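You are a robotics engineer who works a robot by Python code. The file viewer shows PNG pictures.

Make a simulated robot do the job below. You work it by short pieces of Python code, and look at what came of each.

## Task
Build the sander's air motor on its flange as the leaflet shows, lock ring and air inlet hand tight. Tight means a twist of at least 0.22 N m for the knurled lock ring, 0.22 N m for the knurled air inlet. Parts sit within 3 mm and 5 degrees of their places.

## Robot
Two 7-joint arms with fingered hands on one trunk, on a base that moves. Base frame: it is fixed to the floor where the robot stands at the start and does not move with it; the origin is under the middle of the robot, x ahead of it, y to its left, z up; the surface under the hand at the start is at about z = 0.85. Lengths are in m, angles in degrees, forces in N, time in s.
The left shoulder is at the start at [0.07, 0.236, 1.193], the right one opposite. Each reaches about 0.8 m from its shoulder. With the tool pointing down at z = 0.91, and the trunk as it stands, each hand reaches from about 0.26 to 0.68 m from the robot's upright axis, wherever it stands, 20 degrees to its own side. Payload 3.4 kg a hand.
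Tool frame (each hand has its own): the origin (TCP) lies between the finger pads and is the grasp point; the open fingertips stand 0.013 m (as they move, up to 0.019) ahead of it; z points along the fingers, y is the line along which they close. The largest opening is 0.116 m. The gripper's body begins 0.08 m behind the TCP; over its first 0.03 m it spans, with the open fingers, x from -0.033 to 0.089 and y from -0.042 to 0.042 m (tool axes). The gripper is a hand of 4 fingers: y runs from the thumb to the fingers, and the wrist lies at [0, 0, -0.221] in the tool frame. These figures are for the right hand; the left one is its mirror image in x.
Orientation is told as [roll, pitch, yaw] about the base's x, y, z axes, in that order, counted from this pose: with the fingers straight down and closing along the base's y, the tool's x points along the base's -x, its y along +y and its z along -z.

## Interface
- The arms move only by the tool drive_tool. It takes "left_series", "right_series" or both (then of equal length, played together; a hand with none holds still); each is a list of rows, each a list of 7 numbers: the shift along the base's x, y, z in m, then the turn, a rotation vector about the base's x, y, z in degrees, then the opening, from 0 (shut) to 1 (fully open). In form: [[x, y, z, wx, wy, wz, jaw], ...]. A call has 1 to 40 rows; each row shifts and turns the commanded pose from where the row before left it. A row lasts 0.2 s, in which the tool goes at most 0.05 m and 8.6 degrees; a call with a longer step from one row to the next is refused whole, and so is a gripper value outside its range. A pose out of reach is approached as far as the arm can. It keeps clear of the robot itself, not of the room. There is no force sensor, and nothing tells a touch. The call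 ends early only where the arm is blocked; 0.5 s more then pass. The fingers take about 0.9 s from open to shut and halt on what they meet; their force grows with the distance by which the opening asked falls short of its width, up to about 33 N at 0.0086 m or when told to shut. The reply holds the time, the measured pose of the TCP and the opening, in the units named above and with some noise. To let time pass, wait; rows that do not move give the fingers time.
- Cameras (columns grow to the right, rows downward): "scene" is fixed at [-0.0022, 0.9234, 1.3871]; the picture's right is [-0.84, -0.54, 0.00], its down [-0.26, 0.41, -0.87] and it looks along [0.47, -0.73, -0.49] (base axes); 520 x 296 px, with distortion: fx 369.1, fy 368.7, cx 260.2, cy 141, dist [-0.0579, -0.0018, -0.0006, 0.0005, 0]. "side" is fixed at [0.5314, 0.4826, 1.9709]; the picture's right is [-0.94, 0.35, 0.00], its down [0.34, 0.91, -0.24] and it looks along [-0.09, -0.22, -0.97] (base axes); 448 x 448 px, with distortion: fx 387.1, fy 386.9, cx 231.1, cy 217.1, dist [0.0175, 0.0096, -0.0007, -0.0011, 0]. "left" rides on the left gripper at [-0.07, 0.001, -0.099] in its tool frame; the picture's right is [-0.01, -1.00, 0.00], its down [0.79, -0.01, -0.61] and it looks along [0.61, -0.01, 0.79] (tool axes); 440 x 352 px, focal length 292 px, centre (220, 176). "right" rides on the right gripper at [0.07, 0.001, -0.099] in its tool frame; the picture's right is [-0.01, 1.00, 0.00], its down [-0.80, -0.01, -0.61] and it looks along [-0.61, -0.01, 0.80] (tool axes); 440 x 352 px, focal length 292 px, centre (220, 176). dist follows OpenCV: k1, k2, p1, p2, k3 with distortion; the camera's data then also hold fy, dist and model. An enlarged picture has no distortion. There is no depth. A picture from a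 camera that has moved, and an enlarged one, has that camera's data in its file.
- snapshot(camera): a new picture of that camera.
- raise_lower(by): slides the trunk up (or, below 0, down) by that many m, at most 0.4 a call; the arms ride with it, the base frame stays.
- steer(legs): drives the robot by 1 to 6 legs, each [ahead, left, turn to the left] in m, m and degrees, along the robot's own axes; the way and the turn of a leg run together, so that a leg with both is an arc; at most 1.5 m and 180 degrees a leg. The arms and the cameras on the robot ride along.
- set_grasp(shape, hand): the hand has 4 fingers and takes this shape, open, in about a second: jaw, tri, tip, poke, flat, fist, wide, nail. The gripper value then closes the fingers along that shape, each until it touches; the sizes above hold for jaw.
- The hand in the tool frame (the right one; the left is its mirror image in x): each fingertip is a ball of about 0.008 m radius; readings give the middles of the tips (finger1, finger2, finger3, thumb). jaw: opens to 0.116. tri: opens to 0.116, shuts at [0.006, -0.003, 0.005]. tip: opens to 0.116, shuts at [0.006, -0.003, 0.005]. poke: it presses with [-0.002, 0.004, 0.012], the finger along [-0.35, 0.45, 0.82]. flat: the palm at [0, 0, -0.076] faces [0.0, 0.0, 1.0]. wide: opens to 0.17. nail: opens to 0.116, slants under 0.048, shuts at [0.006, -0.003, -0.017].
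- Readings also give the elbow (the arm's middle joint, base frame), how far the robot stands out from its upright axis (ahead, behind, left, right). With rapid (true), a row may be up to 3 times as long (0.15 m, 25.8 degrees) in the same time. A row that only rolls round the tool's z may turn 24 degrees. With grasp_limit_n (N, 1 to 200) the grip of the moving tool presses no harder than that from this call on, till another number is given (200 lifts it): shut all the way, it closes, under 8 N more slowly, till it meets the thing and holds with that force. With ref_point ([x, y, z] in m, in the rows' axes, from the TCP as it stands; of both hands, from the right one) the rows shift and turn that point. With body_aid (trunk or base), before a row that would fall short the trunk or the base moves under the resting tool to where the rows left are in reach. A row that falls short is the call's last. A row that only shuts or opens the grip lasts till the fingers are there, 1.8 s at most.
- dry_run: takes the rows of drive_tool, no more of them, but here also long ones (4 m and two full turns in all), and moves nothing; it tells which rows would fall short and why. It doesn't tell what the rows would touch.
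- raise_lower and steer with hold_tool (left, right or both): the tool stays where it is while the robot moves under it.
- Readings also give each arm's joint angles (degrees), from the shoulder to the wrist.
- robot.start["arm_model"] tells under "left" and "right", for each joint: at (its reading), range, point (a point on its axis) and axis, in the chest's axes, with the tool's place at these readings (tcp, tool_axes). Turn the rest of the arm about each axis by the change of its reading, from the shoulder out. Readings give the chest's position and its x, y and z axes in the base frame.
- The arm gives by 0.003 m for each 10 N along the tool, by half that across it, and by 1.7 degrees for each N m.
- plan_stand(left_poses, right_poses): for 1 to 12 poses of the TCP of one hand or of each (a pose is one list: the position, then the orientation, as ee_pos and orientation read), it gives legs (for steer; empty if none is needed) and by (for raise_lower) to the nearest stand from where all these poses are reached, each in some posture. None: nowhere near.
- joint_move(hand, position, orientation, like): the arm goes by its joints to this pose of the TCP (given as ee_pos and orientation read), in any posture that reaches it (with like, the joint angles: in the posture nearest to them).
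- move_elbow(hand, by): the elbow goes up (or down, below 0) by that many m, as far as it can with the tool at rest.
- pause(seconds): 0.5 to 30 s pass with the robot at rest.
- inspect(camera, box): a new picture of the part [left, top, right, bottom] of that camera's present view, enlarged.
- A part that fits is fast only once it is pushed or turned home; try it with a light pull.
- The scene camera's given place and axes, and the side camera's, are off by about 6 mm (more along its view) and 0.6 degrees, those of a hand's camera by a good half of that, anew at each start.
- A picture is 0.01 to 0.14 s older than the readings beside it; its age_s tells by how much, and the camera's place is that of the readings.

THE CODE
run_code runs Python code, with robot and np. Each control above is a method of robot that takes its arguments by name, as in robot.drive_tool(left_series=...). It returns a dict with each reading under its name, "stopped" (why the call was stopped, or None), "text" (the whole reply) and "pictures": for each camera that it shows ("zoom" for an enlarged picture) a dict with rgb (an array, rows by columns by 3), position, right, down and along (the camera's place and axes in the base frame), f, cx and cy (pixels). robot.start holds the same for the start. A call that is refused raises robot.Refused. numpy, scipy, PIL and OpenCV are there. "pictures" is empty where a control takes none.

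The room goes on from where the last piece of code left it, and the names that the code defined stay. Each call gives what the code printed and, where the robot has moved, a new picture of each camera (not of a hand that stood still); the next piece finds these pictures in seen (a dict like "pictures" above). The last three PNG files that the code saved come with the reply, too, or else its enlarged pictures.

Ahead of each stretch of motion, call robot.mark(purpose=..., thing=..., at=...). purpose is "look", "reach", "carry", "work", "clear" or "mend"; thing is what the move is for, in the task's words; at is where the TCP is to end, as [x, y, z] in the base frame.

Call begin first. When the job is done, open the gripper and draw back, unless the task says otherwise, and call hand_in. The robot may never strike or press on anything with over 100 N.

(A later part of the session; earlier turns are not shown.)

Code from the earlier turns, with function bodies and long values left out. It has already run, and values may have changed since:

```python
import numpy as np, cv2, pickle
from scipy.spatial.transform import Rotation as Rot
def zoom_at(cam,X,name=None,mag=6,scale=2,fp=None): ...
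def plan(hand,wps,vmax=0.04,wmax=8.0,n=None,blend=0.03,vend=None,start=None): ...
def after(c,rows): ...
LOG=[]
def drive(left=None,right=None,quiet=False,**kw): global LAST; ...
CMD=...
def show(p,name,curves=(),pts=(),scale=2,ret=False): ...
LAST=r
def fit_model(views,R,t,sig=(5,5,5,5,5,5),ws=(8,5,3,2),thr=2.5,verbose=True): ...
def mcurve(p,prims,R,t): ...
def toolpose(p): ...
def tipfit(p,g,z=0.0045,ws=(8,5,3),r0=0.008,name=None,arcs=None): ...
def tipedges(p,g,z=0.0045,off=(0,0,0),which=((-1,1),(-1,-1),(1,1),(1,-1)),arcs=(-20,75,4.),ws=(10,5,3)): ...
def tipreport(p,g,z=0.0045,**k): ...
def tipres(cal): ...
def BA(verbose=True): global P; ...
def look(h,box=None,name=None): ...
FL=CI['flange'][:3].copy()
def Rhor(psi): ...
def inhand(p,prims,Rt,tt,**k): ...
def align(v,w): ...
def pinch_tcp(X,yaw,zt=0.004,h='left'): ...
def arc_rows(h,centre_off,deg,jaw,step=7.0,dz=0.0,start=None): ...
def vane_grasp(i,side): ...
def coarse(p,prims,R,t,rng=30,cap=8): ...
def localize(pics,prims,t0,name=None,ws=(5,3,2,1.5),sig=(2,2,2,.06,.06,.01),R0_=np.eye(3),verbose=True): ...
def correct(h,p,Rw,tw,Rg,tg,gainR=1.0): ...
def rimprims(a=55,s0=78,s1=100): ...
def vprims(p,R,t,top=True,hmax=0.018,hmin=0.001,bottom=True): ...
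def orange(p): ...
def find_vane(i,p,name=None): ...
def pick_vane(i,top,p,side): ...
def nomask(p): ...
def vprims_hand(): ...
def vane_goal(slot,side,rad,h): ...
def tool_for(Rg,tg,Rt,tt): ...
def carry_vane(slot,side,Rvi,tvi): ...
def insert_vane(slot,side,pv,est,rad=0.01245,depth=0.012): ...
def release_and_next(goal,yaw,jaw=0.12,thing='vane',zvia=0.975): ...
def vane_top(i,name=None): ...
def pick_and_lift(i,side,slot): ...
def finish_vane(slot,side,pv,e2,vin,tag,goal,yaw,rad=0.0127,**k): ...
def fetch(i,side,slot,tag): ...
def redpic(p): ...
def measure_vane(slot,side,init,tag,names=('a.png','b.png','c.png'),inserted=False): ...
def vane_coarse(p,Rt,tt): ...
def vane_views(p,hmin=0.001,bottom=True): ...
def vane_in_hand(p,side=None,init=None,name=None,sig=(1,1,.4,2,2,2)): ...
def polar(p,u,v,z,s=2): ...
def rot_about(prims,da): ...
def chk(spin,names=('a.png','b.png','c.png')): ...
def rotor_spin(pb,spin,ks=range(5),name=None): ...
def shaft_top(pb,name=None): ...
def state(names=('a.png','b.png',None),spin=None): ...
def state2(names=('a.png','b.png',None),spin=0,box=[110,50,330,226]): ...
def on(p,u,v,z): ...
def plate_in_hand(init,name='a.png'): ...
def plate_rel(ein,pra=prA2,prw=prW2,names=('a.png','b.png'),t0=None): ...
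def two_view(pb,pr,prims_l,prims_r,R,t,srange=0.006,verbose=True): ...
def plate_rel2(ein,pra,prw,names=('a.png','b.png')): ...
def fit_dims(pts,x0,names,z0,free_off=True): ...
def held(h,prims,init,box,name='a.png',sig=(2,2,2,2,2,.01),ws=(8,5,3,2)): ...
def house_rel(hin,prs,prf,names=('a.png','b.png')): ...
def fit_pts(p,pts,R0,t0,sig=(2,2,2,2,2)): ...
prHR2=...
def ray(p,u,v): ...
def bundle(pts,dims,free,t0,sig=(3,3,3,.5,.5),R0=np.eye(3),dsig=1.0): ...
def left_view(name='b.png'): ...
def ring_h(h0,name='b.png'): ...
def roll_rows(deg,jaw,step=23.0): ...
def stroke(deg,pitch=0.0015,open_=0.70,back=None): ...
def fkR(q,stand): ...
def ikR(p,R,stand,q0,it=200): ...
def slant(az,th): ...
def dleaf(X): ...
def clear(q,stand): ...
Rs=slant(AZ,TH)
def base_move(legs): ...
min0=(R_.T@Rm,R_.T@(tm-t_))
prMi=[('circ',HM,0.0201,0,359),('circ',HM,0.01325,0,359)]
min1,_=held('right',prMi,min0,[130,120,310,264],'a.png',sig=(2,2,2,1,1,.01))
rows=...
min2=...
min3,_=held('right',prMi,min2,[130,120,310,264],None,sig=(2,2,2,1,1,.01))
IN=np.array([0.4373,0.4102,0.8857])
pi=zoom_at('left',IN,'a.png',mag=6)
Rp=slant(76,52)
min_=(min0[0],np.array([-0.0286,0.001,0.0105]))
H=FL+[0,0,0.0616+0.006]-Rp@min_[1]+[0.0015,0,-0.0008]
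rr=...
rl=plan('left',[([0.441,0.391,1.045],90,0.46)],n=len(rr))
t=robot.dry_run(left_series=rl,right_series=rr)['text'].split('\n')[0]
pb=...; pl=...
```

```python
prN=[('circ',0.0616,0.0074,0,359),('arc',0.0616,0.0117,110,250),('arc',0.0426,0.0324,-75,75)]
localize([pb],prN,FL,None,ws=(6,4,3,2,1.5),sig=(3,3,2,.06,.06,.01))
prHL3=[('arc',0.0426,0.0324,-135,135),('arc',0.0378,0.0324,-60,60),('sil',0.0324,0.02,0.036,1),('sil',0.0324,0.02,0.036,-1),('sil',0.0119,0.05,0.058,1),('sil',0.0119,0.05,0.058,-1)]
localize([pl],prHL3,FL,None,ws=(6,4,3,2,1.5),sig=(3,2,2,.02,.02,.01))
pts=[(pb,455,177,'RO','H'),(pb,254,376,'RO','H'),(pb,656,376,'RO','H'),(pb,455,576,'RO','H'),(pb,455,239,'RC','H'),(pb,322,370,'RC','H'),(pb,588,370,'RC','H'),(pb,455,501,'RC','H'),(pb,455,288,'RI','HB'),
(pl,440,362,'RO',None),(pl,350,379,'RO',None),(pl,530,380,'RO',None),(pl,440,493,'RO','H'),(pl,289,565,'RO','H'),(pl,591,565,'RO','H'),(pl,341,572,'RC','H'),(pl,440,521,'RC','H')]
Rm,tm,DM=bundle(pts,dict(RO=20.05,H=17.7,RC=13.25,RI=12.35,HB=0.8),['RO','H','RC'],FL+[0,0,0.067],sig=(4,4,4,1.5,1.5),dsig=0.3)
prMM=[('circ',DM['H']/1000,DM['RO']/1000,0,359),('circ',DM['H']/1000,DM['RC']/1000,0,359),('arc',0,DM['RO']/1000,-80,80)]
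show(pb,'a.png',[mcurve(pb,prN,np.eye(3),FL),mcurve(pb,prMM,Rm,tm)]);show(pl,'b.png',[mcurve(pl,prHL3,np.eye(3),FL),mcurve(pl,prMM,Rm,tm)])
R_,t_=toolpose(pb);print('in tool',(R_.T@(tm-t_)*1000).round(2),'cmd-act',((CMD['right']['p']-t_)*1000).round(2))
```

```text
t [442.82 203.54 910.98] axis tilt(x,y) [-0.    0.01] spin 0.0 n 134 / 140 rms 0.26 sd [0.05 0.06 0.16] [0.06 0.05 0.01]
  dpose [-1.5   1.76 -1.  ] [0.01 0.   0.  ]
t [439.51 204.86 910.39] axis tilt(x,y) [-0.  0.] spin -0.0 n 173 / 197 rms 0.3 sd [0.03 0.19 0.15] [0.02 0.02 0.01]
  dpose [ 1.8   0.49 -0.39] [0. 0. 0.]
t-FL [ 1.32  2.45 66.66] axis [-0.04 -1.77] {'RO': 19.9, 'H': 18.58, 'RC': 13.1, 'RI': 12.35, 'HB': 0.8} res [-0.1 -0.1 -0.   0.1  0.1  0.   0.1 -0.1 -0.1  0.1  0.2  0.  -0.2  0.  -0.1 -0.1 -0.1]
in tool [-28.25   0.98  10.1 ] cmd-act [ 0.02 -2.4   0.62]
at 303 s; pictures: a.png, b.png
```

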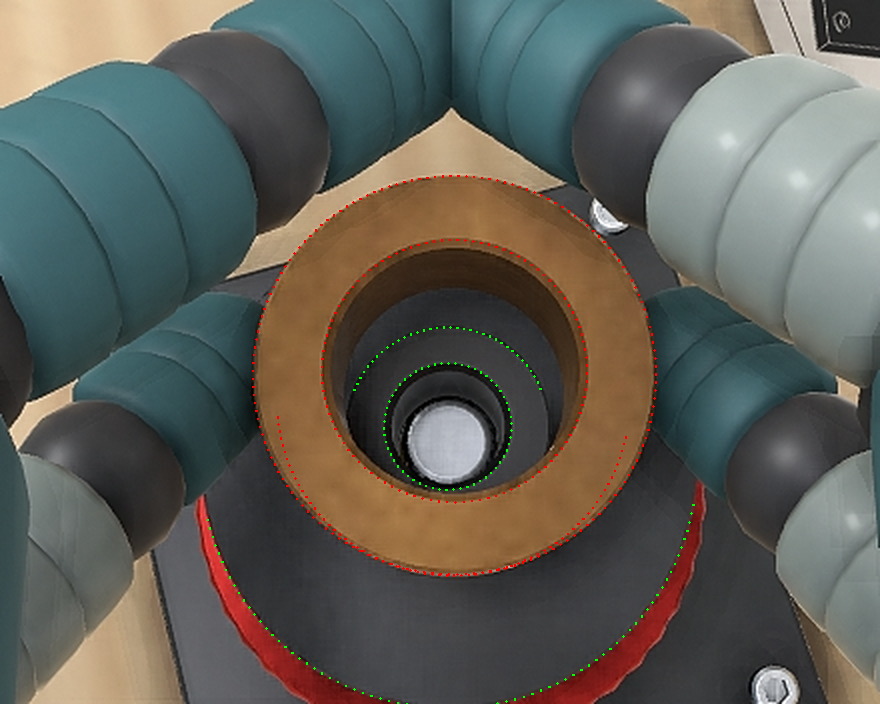

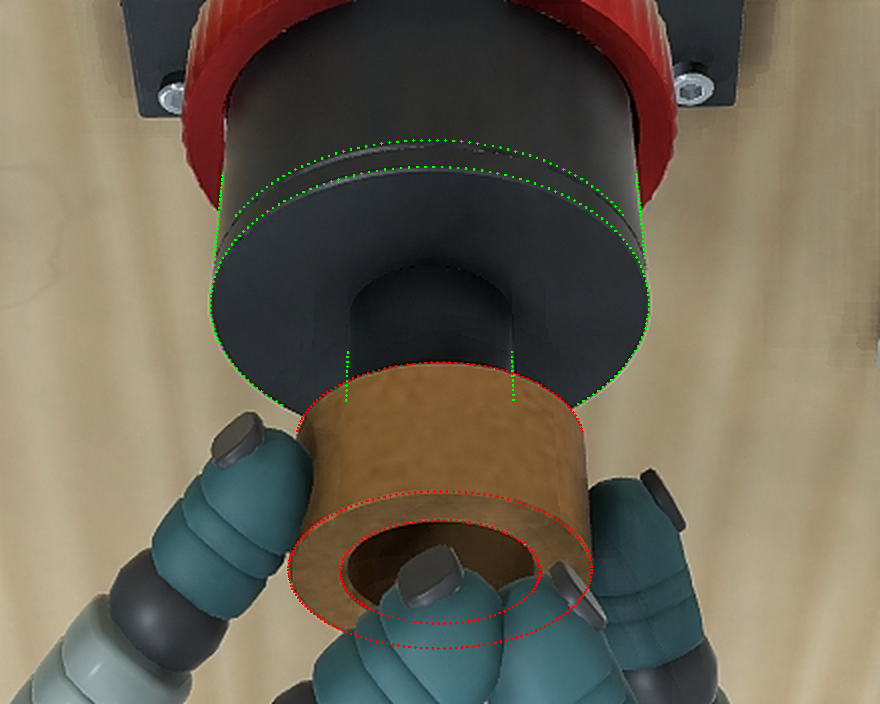

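```python
Q=Rot.from_rotvec(np.radians([-1.0,0,0])).as_matrix()
pn=CMD['right']['p']+[-0.0013,-0.0019,-0.002];Rn=Q@CMD['right']['R']
rows=plan('right',[(pn,Rn,0)],n=2);c=after(CMD['right'],rows)
rows+=plan('right',[(pn+[0,0,-0.010],Rn,0)],start=c,vmax=0.004)
r=drive(right=rows)
min4,_=held('right',prMi,min3,[130,120,310,264],'a.png',sig=(2,2,2,1,1,.01))
pl=zoom_at('left',FL+[0,0,0.05],'b.png',mag=3.6)
```

```text
right t 307.0 cmd [0.4428 0.2128 0.9938] [   0.38   51.03 -103.7 ] 0.0 | read [0.4431, 0.2139, 0.9951] [-0.2, 51.4, -104.5] gap 0.0106 q [67.2, 39.1, -79.2, 122.4, 67.6, -44.8, 96.9]
t [442.82 204.37 966.39] axis tilt(x,y) [ 0.28 -0.32] spin 15.78 n 233 / 239 rms 0.23 sd [0.11 0.13 0.12] [0.41 0.38 0.01]
in tool [-28.19   1.03  10.13] axis in tool [44.61  0.23]
at 308 s; pictures: scene, right, side, a.png, b.png
```

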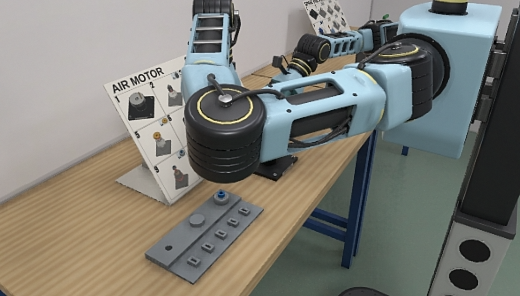

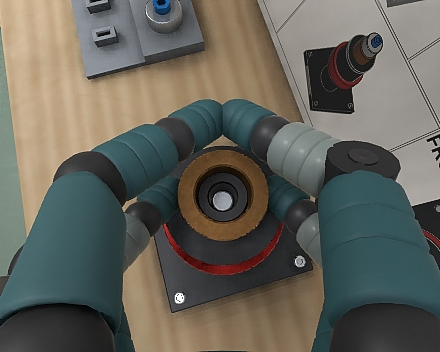

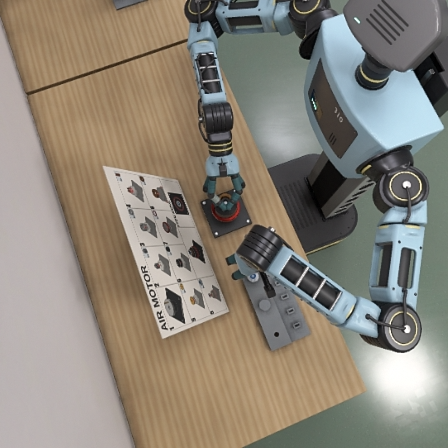

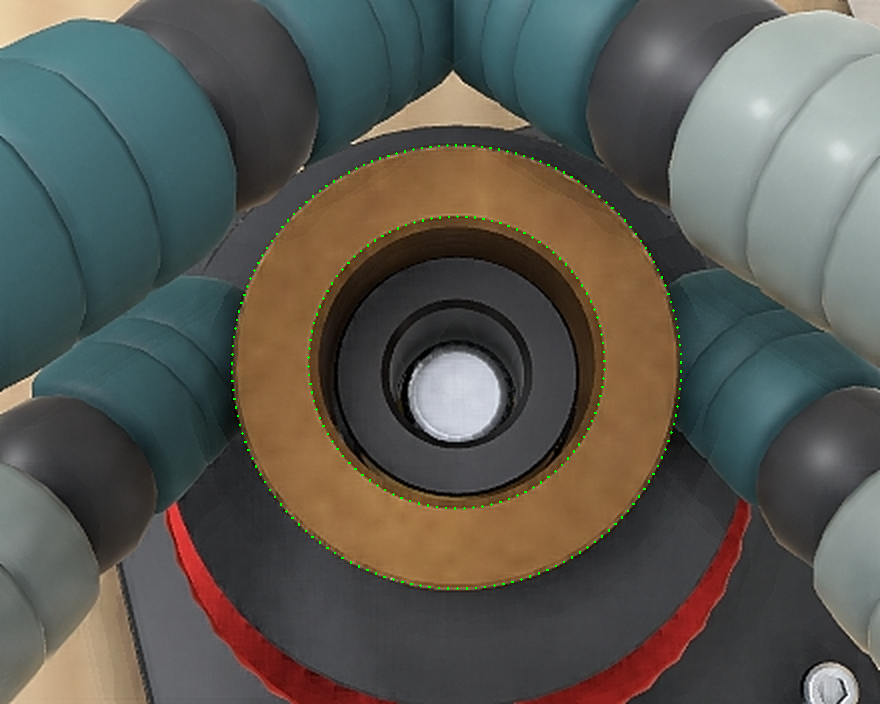

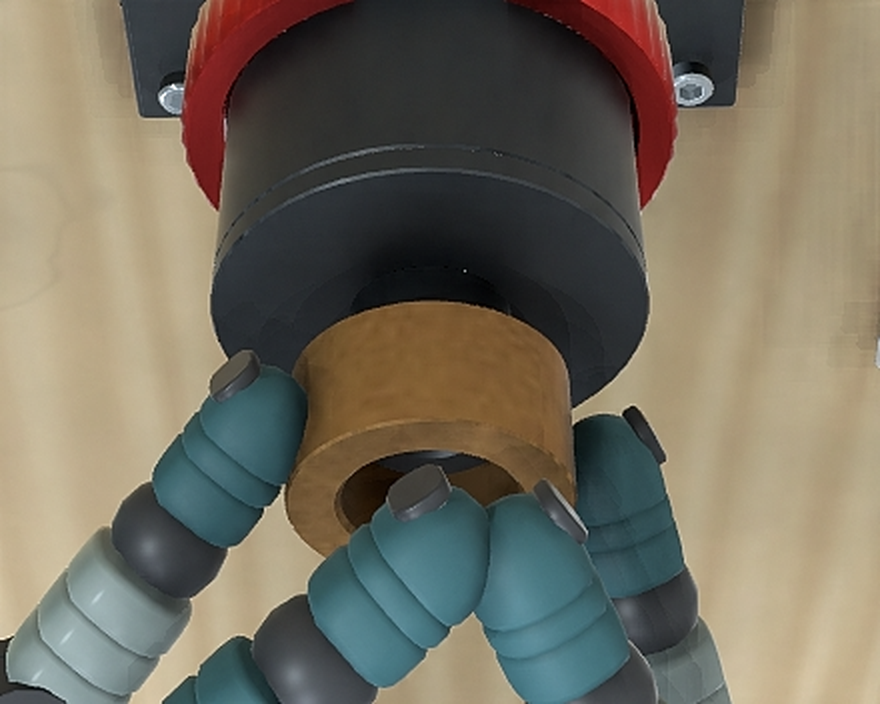

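```python
r=drive(right=plan('right',[(CMD['right']['p']+[0,0,-0.012],None,0)],vmax=0.004))
min5,_=held('right',prMi,min4,[130,120,310,264],'a.png',sig=(2,2,2,1,1,.01))
pl=zoom_at('left',FL+[0,0,0.05],mag=3.6);localize([pl],[('arc',0.0426,0.0324,-100,100)]+prHL3[1:4],FL,None,ws=(6,4,3,2,1.5),sig=(3,2,2,.02,.02,.01))
prML=[('arc',0,0.0199,-60,60),('arc',0.0183,0.0199,-60,60)]
t1=coarse(pl,prML,np.eye(3),FL+[0,0,0.043]);t1=np.r_[t1[0],FL[1],t1[2]-(t1[1]-FL[1])*(pl['position'][2]-t1[2])/(pl['position'][1]-t1[1])]
Rm,tm=fit_model([(pl,prML)],np.eye(3),t1,sig=(2,.1,3,.1,.1,.01),ws=(6,4,2,1.5));print((tm-FL)*1000)
show(pl,'b.png',[mcurve(pl,prML,Rm,tm),mcurve(pl,prHL3,np.eye(3),FL)])
```

```text
right t 310.9 cmd [0.4428 0.2128 0.9818] [   0.38   51.03 -103.7 ] 0.0 | read [0.4431, 0.2143, 0.9817] [-0.2, 51.2, -104.5] gap 0.0106 q [65.8, 39.0, -80.0, 121.6, 66.2, -43.7, 96.3]
t [442.5  204.16 953.91] axis tilt(x,y) [0.26 0.43] spin 15.79 n 219 / 228 rms 0.21 sd [0.1  0.12 0.12] [0.4  0.36 0.01]
in tool [-28.21   1.03  10.03] axis in tool [45.    0.04]
t [439.51 203.87 910.69] axis tilt(x,y) [0. 0.] spin -0.0 n 111 / 131 rms 0.33 sd [0.04 0.33 0.29] [0.02 0.02 0.01]
  dpose [ 1.79  1.49 -0.7 ] [ 0. -0. -0.]
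t [441.4  205.34 952.9 ] axis tilt(x,y) [-0.01  0.04] spin 0.0 n 97 / 97 rms 0.2 sd [0.07 0.1  0.09] [0.09 0.1  0.01]
[ 0.0928 -0.0136 42.9129]
at 312 s; pictures: scene, right, side, a.png, b.png
```

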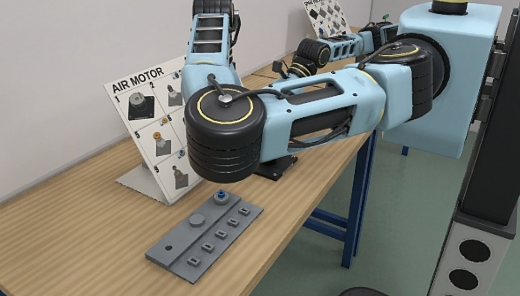

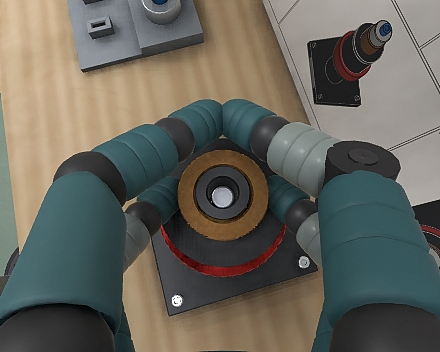

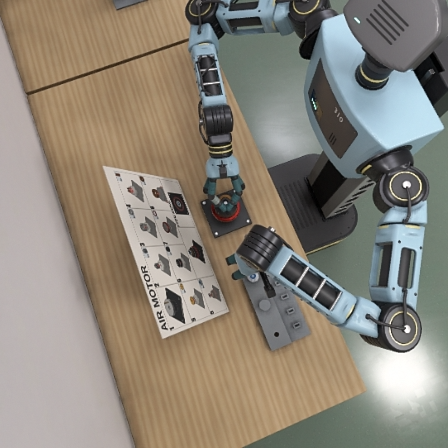

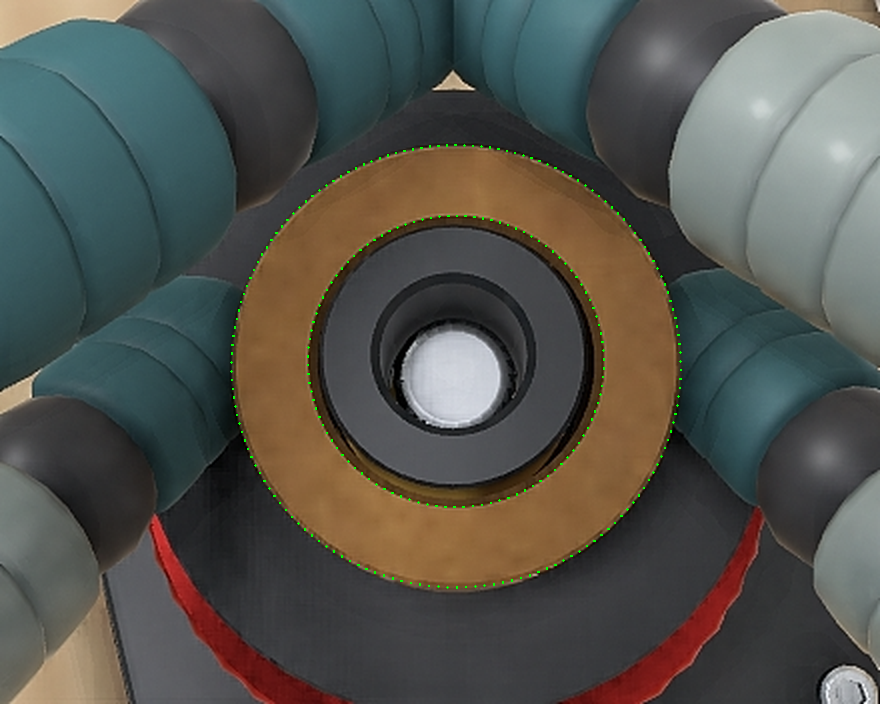

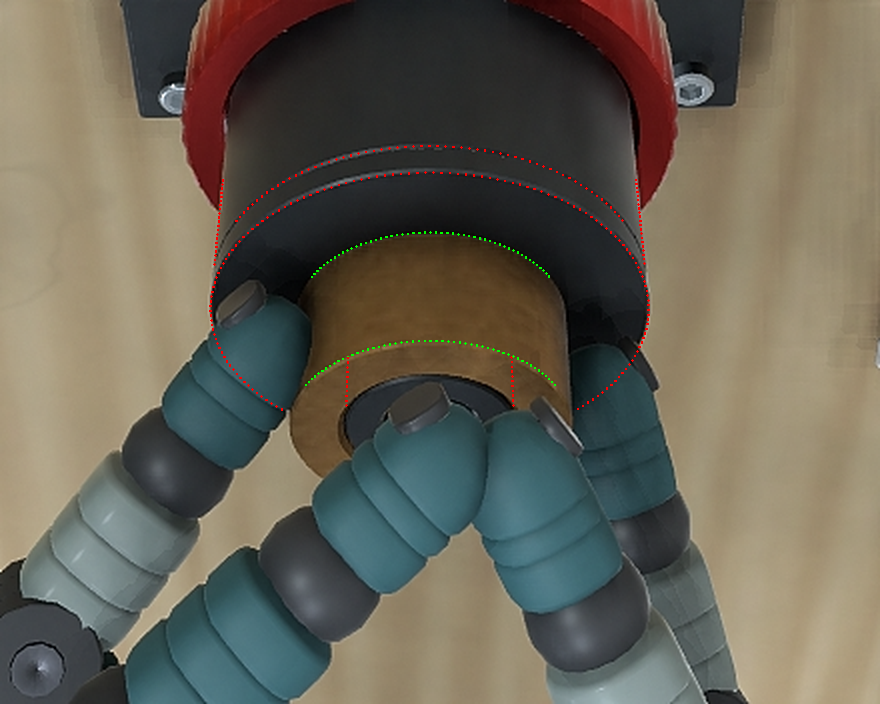

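```python
robot.mark(purpose='clear',thing='sleeve (muffler)',at=[0.405,0.0,1.05])
r=drive(right=[[0,0,0,0,0,0,0.45]],grasp_limit_n=30)
pi2=zoom_at('left',IN-[0,0,0.01],'a.png',mag=6)
pl=zoom_at('left',FL+[0,0,0.05],'b.png',mag=3.6);dL=localize([pl],[('arc',0.0426,0.0324,-100,100)]+prHL3[1:4],FL,None,ws=(6,4,3,2,1.5),sig=(3,2,2,.02,.02,.01))
```

```text
right t 312.7 cmd [0.4428 0.2128 0.9818] [   0.38   51.03 -103.7 ] 0.45 | read [0.4431, 0.2143, 0.9817] [-0.2, 51.2, -104.5] gap 0.052 q [65.8, 39.0, -80.0, 121.6, 66.2, -43.7, 96.3]
t [439.5  204.12 909.98] axis tilt(x,y) [-0.  0.] spin -0.0 n 127 / 146 rms 0.32 sd [0.04 0.28 0.25] [0.02 0.02 0.01]
  dpose [1.81 1.23 0.01] [0. 0. 0.]
at 313 s; pictures: scene, right, side, a.png, b.png
```

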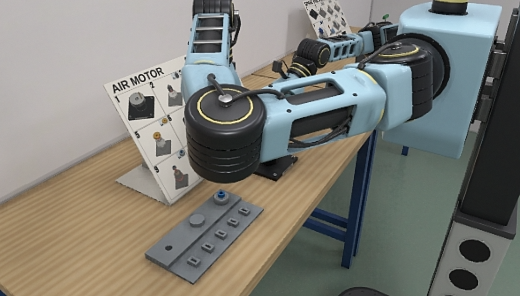

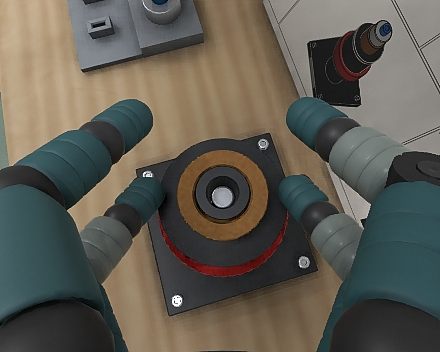

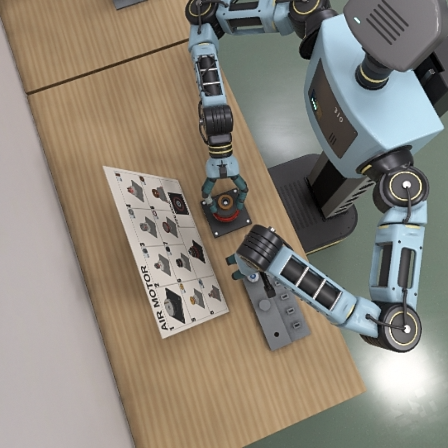

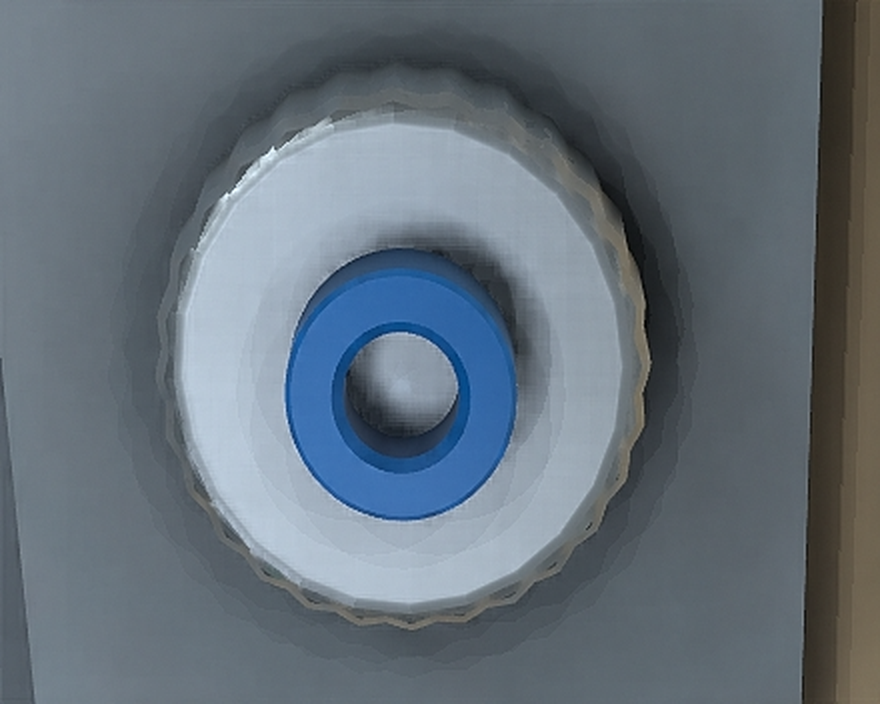

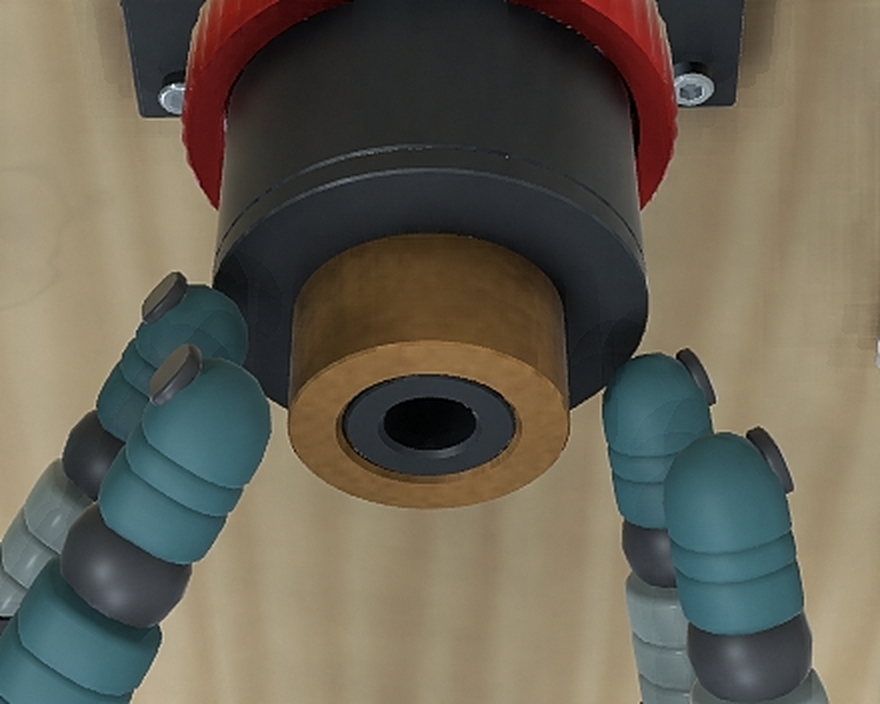

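```python
import inspect as _ins
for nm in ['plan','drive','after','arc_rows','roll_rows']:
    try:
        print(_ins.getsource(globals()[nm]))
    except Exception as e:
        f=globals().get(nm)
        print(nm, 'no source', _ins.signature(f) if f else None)
print(prHL3); print(prN); print(prHR2)
show(pi2,'a.png'); show(pi,'b.png')
```

```text
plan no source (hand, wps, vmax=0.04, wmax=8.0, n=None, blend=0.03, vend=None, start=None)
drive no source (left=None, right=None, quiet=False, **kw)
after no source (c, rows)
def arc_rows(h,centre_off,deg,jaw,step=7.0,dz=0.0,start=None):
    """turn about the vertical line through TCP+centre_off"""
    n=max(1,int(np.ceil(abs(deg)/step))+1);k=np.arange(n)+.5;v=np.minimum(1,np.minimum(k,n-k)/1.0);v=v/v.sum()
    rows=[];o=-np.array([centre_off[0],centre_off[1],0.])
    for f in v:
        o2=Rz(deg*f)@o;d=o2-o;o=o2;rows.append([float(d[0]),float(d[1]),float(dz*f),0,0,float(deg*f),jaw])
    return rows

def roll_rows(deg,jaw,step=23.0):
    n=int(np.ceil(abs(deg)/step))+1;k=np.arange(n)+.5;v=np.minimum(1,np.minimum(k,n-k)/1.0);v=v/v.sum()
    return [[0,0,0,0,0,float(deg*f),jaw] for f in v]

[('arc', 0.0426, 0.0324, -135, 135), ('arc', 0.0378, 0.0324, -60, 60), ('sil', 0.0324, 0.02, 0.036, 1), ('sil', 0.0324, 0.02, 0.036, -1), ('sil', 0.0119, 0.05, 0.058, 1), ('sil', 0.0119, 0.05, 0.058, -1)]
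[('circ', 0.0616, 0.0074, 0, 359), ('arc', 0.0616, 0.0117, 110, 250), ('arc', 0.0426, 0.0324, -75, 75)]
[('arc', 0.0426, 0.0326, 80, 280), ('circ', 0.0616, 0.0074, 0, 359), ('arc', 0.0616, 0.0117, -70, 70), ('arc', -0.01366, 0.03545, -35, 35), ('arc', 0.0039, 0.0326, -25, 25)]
at 313 s; pictures: a.png, b.png
```

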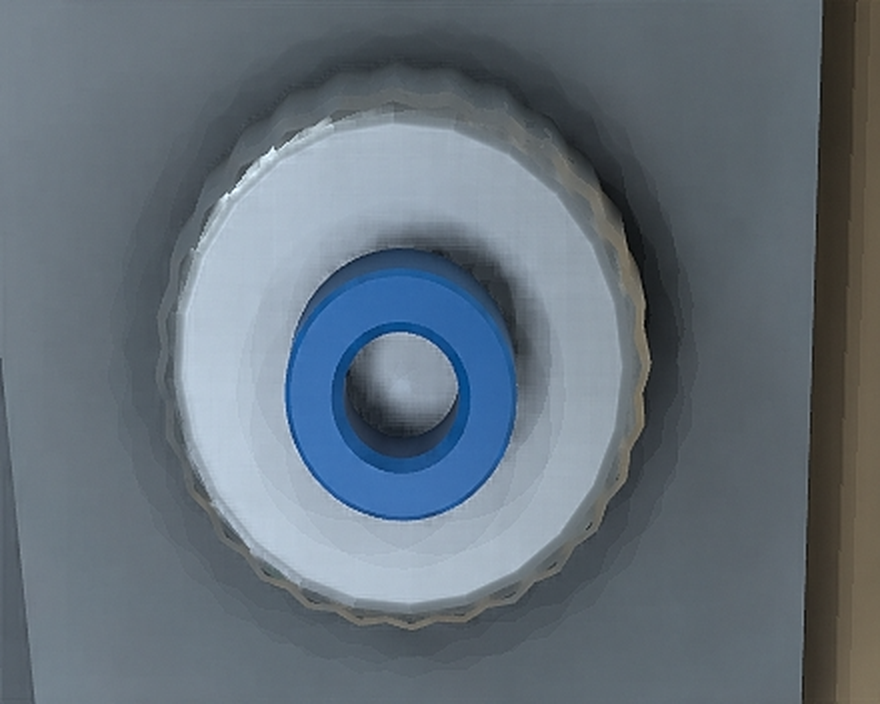

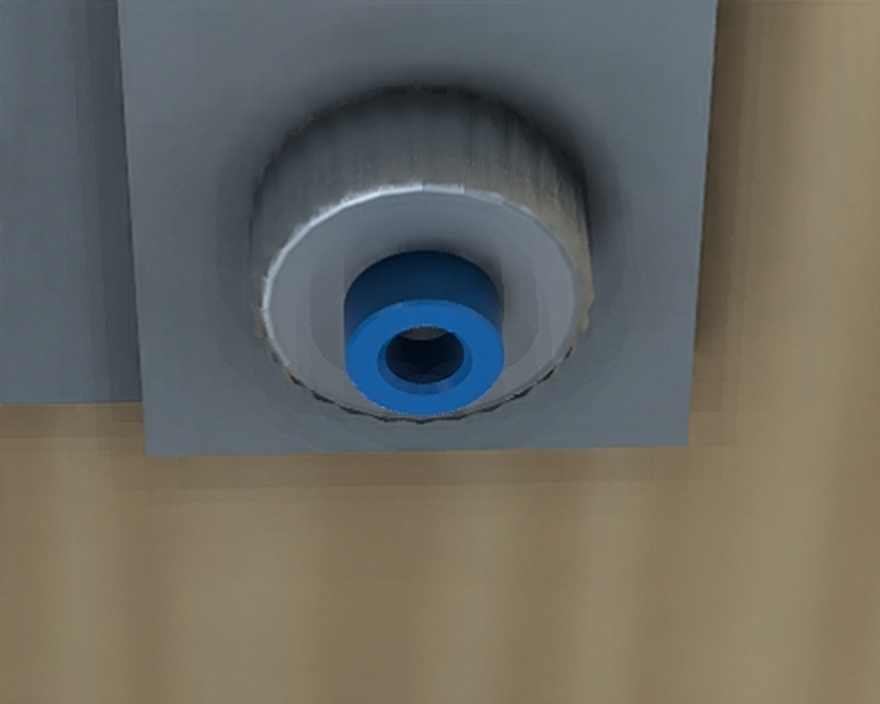

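```python
pi2['dpose']=dL
print('dL',dL[:3]*1000,np.degrees(dL[3:]), pi.get('dpose'))
pts=[(pi2,286,392,'rb','hb'),(pi2,517,388,'rb','hb'),(pi2,402,268,'rb','hb'),(pi2,405,521,'rb','hb'),(pi2,400,247,'rb','hk'),
(pi2,181,365,'rf','hk'),(pi2,622,365,'rf','hk'),(pi2,400,124,'rf','hk'),(pi2,410,604,'rf','hk'),
(pi2,651,362,'rk','hc'),(pi2,412,630,'rk','hc'),(pi2,158,350,'rk','hc'),(pi2,405,60,'rk',None),
(pi,346,357,'rb','hb'),(pi,504,353,'rb','hb'),(pi,425,299,'rb','hb'),(pi,425,415,'rb','hb'),(pi,425,250,'rb','hk'),
(pi,425,191,'rf','hk'),(pi,272,305,'rf','hk'),(pi,574,295,'rf','hk'),(pi,425,86,'rk',None),(pi,425,422,'rk','hc')]
D,C=fit_dims(pts,[8,22,15.5,14,17,13,437,410],['rb','hb','rf','hk','rk','hc'],0.8637)
pi2.pop('dpose');D2,C2=fit_dims(pts,[8,22,15.5,14,17,13,437,410],['rb','hb','rf','hk','rk','hc'],0.8637);pi2['dpose']=dL
print(toolpose(pi2)[1])
s=robot.snapshot(camera='scene');s2=robot.snapshot(camera='side')
zoom_at('scene',[0.437,0.41,0.875],'a.png');zoom_at('side',[0.437,0.41,0.875],'b.png')
```

```text
dL [1.807  1.2345 0.0089] [0.0004 0.0005 0.    ] None
{'rb': np.float64(7.96), 'hb': np.float64(21.39), 'rf': np.float64(15.5), 'hk': np.float64(14.03), 'rk': np.float64(17.51), 'hc': np.float64(12.89)} [[436.62 410.38]
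 [435.98 409.19]] rms 0.09
{'rb': np.float64(7.96), 'hb': np.float64(21.39), 'rf': np.float64(15.5), 'hk': np.float64(14.03), 'rk': np.float64(17.51), 'hc': np.float64(12.89)} [[434.82 409.15]
 [435.98 409.19]] rms 0.09
[0.4394 0.3917 1.0441]
at 313 s; pictures: a.png, b.png
```

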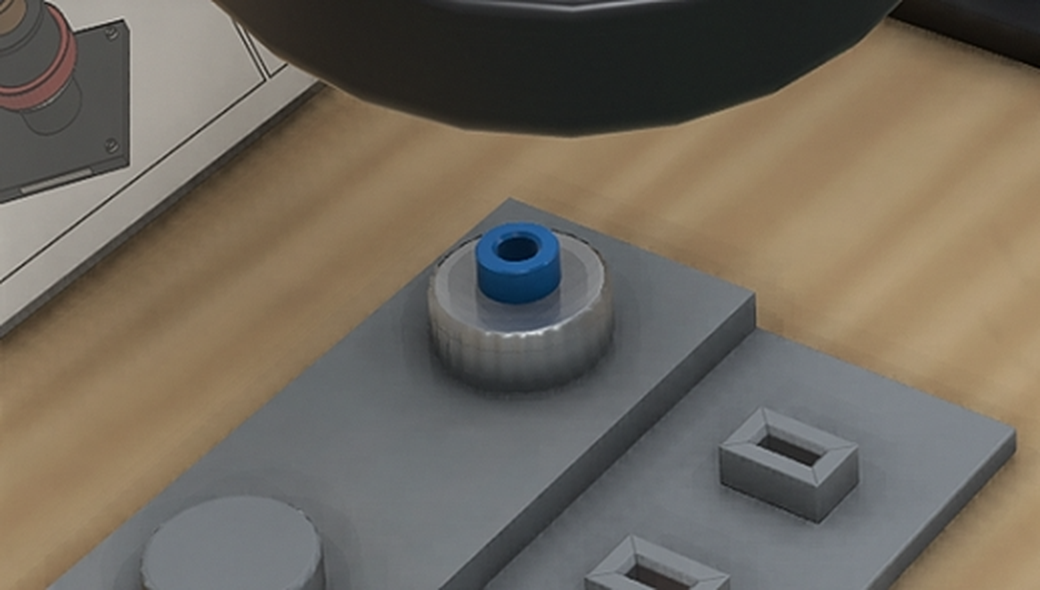

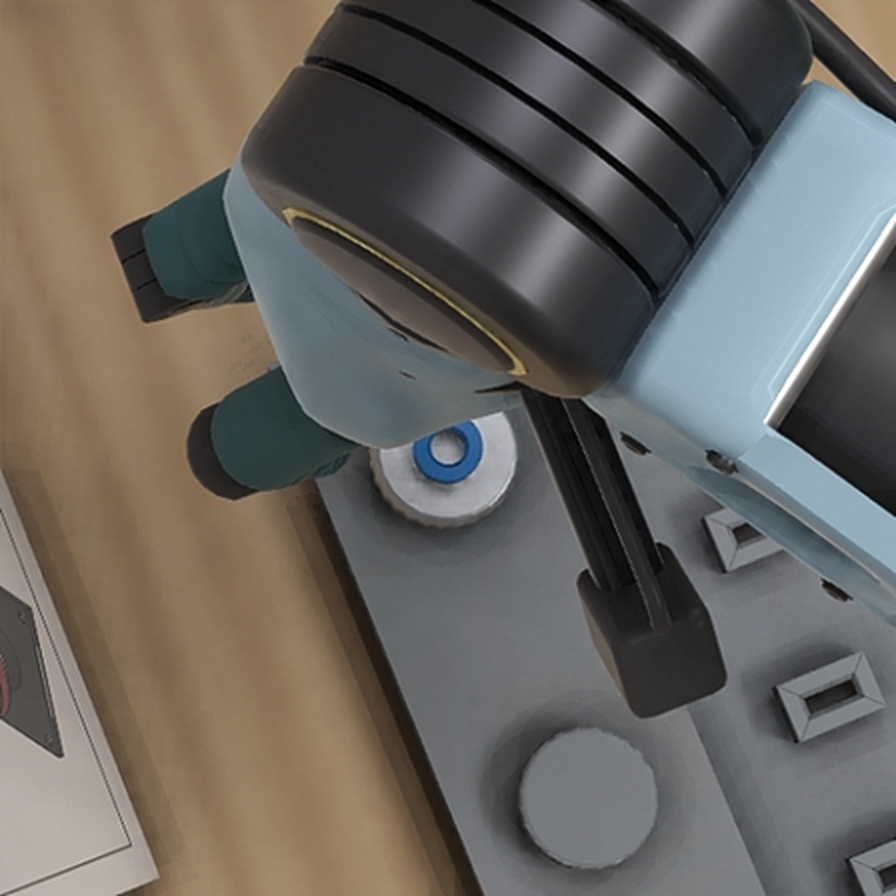

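```python
c=[]
for k,v in list(globals().items()):
    if isinstance(v,dict) and 'left_fingertips' in v: c.append((v.get('time'),k))
    if isinstance(v,list) and len(v)>3 and isinstance(v[0],dict): print('list',k,len(v),list(v[0].keys())[:6])
print(sorted(c))
for t,k in sorted(c):
    v=globals()[k];print(k,t,v['left_finger_gap'],v['left_fingertips'],v['right_finger_gap'])
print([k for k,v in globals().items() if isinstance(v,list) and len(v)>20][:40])
```

```text
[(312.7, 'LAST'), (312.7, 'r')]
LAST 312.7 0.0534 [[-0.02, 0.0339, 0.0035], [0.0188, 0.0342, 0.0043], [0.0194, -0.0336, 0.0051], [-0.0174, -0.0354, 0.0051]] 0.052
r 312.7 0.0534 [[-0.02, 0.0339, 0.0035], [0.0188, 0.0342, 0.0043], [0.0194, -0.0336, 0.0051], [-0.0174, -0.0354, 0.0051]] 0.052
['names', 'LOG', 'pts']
at 313 s; pictures: none, as the robot has not moved
```

```python
print(len(LOG),type(LOG[0]));print(str(LOG[-1])[:600])
for e in LOG[-60:]:
    try:
        d=[x for x in (e if isinstance(e,(list,tuple)) else [e]) if isinstance(x,dict) and 'left_fingertips' in x]
        if d: d=d[0];print(d['time'],d['left_finger_gap'],(np.array(d['left_fingertips'])*1000).round(1).tolist())
    except Exception as ex: print(ex)
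```

```text
121 <class 'tuple'>
('right', {'p': array([0.4428, 0.2128, 0.9818]), 'R': array([[ 0.1489,  0.9703,  0.1906],
       [ 0.611 , -0.2419,  0.7537],
       [ 0.7775,  0.0042, -0.6289]]), 'j': 0.45}, {'stopped': None, 'text': "time: 312.7\nleft_ee_pos: [0.4399, 0.39, 1.0443]\nleft_orientation: [0.2, 0.1, 89.7]\nleft_finger_gap: 0.0534\nleft_shape: tip\nleft_fingertips: [[-0.02, 0.0339, 0.0035], [0.0188, 0.0342, 0.0043], [0.0194, -0.0336, 0.0051], [-0.0174, -0.0354, 0.0051]]\nleft_joint angles: [78.9, 65.3, -63.8, 120.5, -85.8, 106.1, 54.7]\nleft_elbow: [0.2474, 0.6123, 1.1782]\nright_ee_pos: [0.4431, 0.2143, 0.9817]\
148.3 0.0197 [[-18.7, 17.5, 4.9], [19.1, 18.7, 5.2], [18.4, -18.4, 3.7], [-18.5, -19.2, 5.1]]
151.3 0.0093 [[-18.8, 9.8, 2.9], [18.2, 5.1, 1.6], [19.3, -5.7, 2.7], [-18.5, -11.5, 4.5]]
153.1 0.0071 [[-19.2, 8.4, 4.4], [19.1, 3.5, 1.8], [19.2, -4.8, 1.7], [-18.6, -10.1, 4.7]]
157.3 0.018 [[-18.8, 17.5, 4.9], [19.1, 17.5, 4.2], [19.2, -17.6, 5.8], [-19.4, -16.9, 4.7]]
159.9 0.0062 [[-19.3, 10.9, 4.6], [19.4, 4.7, 3.1], [19.5, -3.6, 4.6], [-19.3, -9.4, 2.9]]
161.9 0.0062 [[-19.3, 10.9, 4.6], [19.4, 4.7, 3.1], [19.5, -3.6, 4.6], [-19.3, -9.4, 2.9]]
163.0 0.0138 [[-19.4, 14.1, 4.2], [19.1, 13.4, 3.8], [18.9, -11.7, 4.9], [-18.8, -14.5, 4.1]]
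166.1 0.0606 [[-19.3, 38.9, 5.1], [18.9, 38.2, 5.2], [18.8, -38.5, 5.2], [-19.0, -38.2, 4.9]]
168.2 0.0429 [[-19.2, 28.4, 4.8], [19.4, 28.0, 5.3], [19.2, -29.0, 3.6], [-18.7, -27.8, 4.5]]
169.0 0.0429 [[-19.2, 28.4, 4.8], [19.4, 28.0, 5.3], [19.2, -29.0, 3.6], [-18.7, -27.8, 4.5]]
169.7 0.0429 [[-19.2, 28.4, 4.8], [19.4, 28.0, 5.3], [19.2, -29.0, 3.6], [-19.1, -29.2, 3.2]]
170.7 0.0578 [[-18.1, 36.6, 4.1], [18.3, 37.4, 5.4], [18.5, -37.1, 5.1], [-19.8, -37.6, 4.0]]
174.9 0.0143 [[-18.3, 14.6, 4.2], [18.9, 15.1, 4.7], [18.6, -13.9, 4.3], [-18.0, -13.7, 3.9]]
176.9 0.0001 [[-19.3, 7.8, 4.9], [18.6, 7.5, 4.3], [19.0, -6.9, 4.7], [-18.9, -8.7, 4.6]]
178.3 0.0013 [[-18.6, 5.7, 3.4], [18.8, 5.8, 5.0], [18.9, -6.5, 4.9], [-18.9, -8.7, 4.6]]
183.0 0.0012 [[-18.6, 5.7, 3.4], [18.8, 5.8, 5.0], [18.9, -6.5, 4.9], [-18.9, -8.7, 4.6]]
184.9 0.0012 [[-18.6, 5.7, 3.4], [18.8, 5.8, 5.0], [18.9, -6.5, 4.9], [-18.9, -8.7, 4.6]]
186.1 0.007 [[-18.8, 12.4, 4.6], [19.3, 11.6, 5.6], [19.0, -11.7, 5.4], [-19.3, -12.3, 5.0]]
189.7 0.0649 [[-18.9, 39.7, 5.1], [19.4, 40.1, 5.0], [19.3, -40.5, 4.9], [-18.4, -40.1, 4.7]]
191.9 0.0423 [[-19.0, 29.1, 3.6], [18.3, 29.3, 5.0], [19.4, -27.8, 5.4], [-18.7, -28.0, 3.2]]
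193.0 0.0423 [[-19.0, 29.1, 3.6], [18.3, 29.3, 5.0], [19.4, -27.8, 5.4], [-18.7, -28.0, 3.2]]
198.0 0.042 [[-19.0, 29.1, 3.6], [19.2, 29.1, 4.7], [19.4, -27.8, 5.4], [-18.7, -28.0, 3.2]]
200.3 0.042 [[-19.0, 29.1, 3.6], [19.2, 29.1, 4.7], [19.4, -27.8, 5.4], [-18.7, -28.0, 3.2]]
201.9 0.042 [[-19.0, 29.1, 3.6], [19.2, 29.1, 4.7], [19.4, -27.8, 5.4], [-18.7, -28.0, 3.2]]
202.9 0.0583 [[-19.2, 38.0, 4.0], [18.5, 37.6, 3.8], [19.1, -36.6, 5.0], [-17.8, -36.7, 4.2]]
206.3 0.0862 [[-19.2, 51.0, 4.5], [19.1, 51.0, 5.0], [19.1, -50.4, 5.6], [-18.7, -50.9, 5.1]]
206.3 0.0862 [[-19.2, 51.0, 4.5], [19.1, 51.0, 5.0], [19.1, -50.4, 5.6], [-18.7, -50.9, 5.1]]
207.6 0.0862 [[-19.2, 51.0, 4.5], [19.1, 51.0, 5.0], [19.1, -50.4, 5.6], [-18.7, -50.9, 5.1]]
208.9 0.0862 [[-19.2, 51.0, 4.5], [19.1, 51.0, 5.0], [19.1, -50.4, 5.6], [-18.7, -50.9, 5.1]]
212.3 0.0862 [[-19.2, 51.0, 4.5], [19.1, 51.0, 5.0], [19.1, -50.4, 5.6], [-18.7, -50.9, 5.1]]
214.5 0.0862 [[-19.2, 51.0, 4.5], [19.1, 51.0, 5.0], [19.1, -50.4, 5.6], [-18.7, -50.9, 5.1]]
216.6 0.0862 [[-19.2, 51.0, 4.5], [19.1, 51.0, 5.0], [19.1, -50.4, 5.6], [-18.7, -50.9, 5.1]]
217.7 0.0862 [[-19.2, 51.0, 4.5], [19.1, 51.0, 5.0], [19.1, -50.4, 5.6], [-18.7, -50.9, 5.1]]
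222.1 0.0862 [[-19.2, 51.0, 4.5], [19.1, 51.0, 5.0], [19.1, -50.4, 5.6], [-18.7, -50.9, 5.1]]
223.9 0.0862 [[-19.2, 51.0, 4.5], [19.1, 51.0, 5.0], [19.1, -50.4, 5.6], [-18.7, -50.9, 5.1]]
225.5 0.0862 [[-19.2, 51.0, 4.5], [19.1, 51.0, 5.0], [19.1, -50.4, 5.6], [-18.7, -50.9, 5.1]]
226.8 0.0862 [[-19.2, 51.0, 4.5], [19.1, 51.0, 5.0], [19.1, -50.4, 5.6], [-18.7, -50.9, 5.1]]
232.6 0.0862 [[-19.2, 51.0, 4.5], [19.1, 51.0, 5.0], [19.1, -50.4, 5.6], [-18.7, -50.9, 5.1]]
235.1 0.0862 [[-19.2, 51.0, 4.5], [19.1, 51.0, 5.0], [19.1, -50.4, 5.6], [-18.7, -50.9, 5.1]]
237.1 0.0862 [[-19.2, 51.0, 4.5], [19.1, 51.0, 5.0], [19.1, -50.4, 5.6], [-18.7, -50.9, 5.1]]
238.4 0.0862 [[-19.2, 51.0, 4.5], [19.1, 51.0, 5.0], [19.1, -50.4, 5.6], [-18.7, -50.9, 5.1]]
239.4 0.0862 [[-19.2, 51.0, 4.5], [19.1, 51.0, 5.0], [19.1, -50.4, 5.6], [-18.7, -50.9, 5.1]]
242.9 0.0862 [[-19.2, 51.0, 4.5], [19.1, 51.0, 5.0], [19.1, -50.4, 5.6], [-18.7, -50.9, 5.1]]
245.9 0.0862 [[-19.2, 51.0, 4.5], [19.1, 51.0, 5.0], [19.1, -50.4, 5.6], [-18.7, -50.9, 5.1]]
254.3 0.0862 [[-19.2, 51.0, 4.5], [19.1, 51.0, 5.0], [19.1, -50.4, 5.6], [-18.7, -50.9, 5.1]]
262.6 0.0862 [[-19.2, 51.0, 4.5], [19.1, 51.0, 5.0], [19.1, -50.4, 5.6], [-18.7, -50.9, 5.1]]
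271.0 0.0862 [[-19.2, 51.0, 4.5], [19.1, 51.0, 5.0], [19.1, -50.4, 5.6], [-18.7, -50.9, 5.1]]
272.1 0.0862 [[-19.2, 51.0, 4.5], [19.1, 51.0, 5.0], [19.1, -50.4, 5.6], [-18.7, -50.9, 5.1]]
276.0 0.0862 [[-19.2, 51.0, 4.5], [19.1, 51.0, 5.0], [19.1, -50.4, 5.6], [-18.7, -50.9, 5.1]]
276.0 0.0862 [[-19.2, 51.0, 4.5], [19.1, 51.0, 5.0], [19.1, -50.4, 5.6], [-18.7, -50.9, 5.1]]
281.4 0.0862 [[-19.2, 51.0, 4.5], [19.1, 51.0, 5.0], [19.1, -50.4, 5.6], [-18.7, -50.9, 5.1]]
283.2 0.0862 [[-19.2, 51.0, 4.5], [19.1, 51.0, 5.0], [19.1, -50.4, 5.6], [-18.7, -50.9, 5.1]]
288.3 0.0862 [[-19.2, 51.0, 4.5], [19.1, 51.0, 5.0], [19.1, -50.4, 5.6], [-18.7, -50.9, 5.1]]
289.5 0.0862 [[-19.2, 51.0, 4.5], [19.1, 51.0, 5.0], [19.1, -50.4, 5.6], [-18.7, -50.9, 5.1]]
294.6 0.0862 [[-19.2, 51.0, 4.5], [19.1, 51.0, 5.0], [19.1, -50.4, 5.6], [-18.7, -50.9, 5.1]]
302.6 0.053 [[-20.0, 33.9, 3.5], [18.8, 34.2, 4.3], [19.4, -33.6, 5.1], [-17.4, -35.4, 5.1]]
302.6 0.053 [[-20.0, 33.9, 3.5], [18.8, 34.2, 4.3], [19.4, -33.6, 5.1], [-17.4, -35.4, 5.1]]
307.0 0.0534 [[-20.0, 33.9, 3.5], [18.8, 34.2, 4.3], [19.4, -33.6, 5.1], [-17.4, -35.4, 5.1]]
310.9 0.0534 [[-20.0, 33.9, 3.5], [18.8, 34.2, 4.3], [19.4, -33.6, 5.1], [-17.4, -35.4, 5.1]]
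312.7 0.0534 [[-20.0, 33.9, 3.5], [18.8, 34.2, 4.3], [19.4, -33.6, 5.1], [-17.4, -35.4, 5.1]]
at 313 s; pictures: none, as the robot has not moved
```

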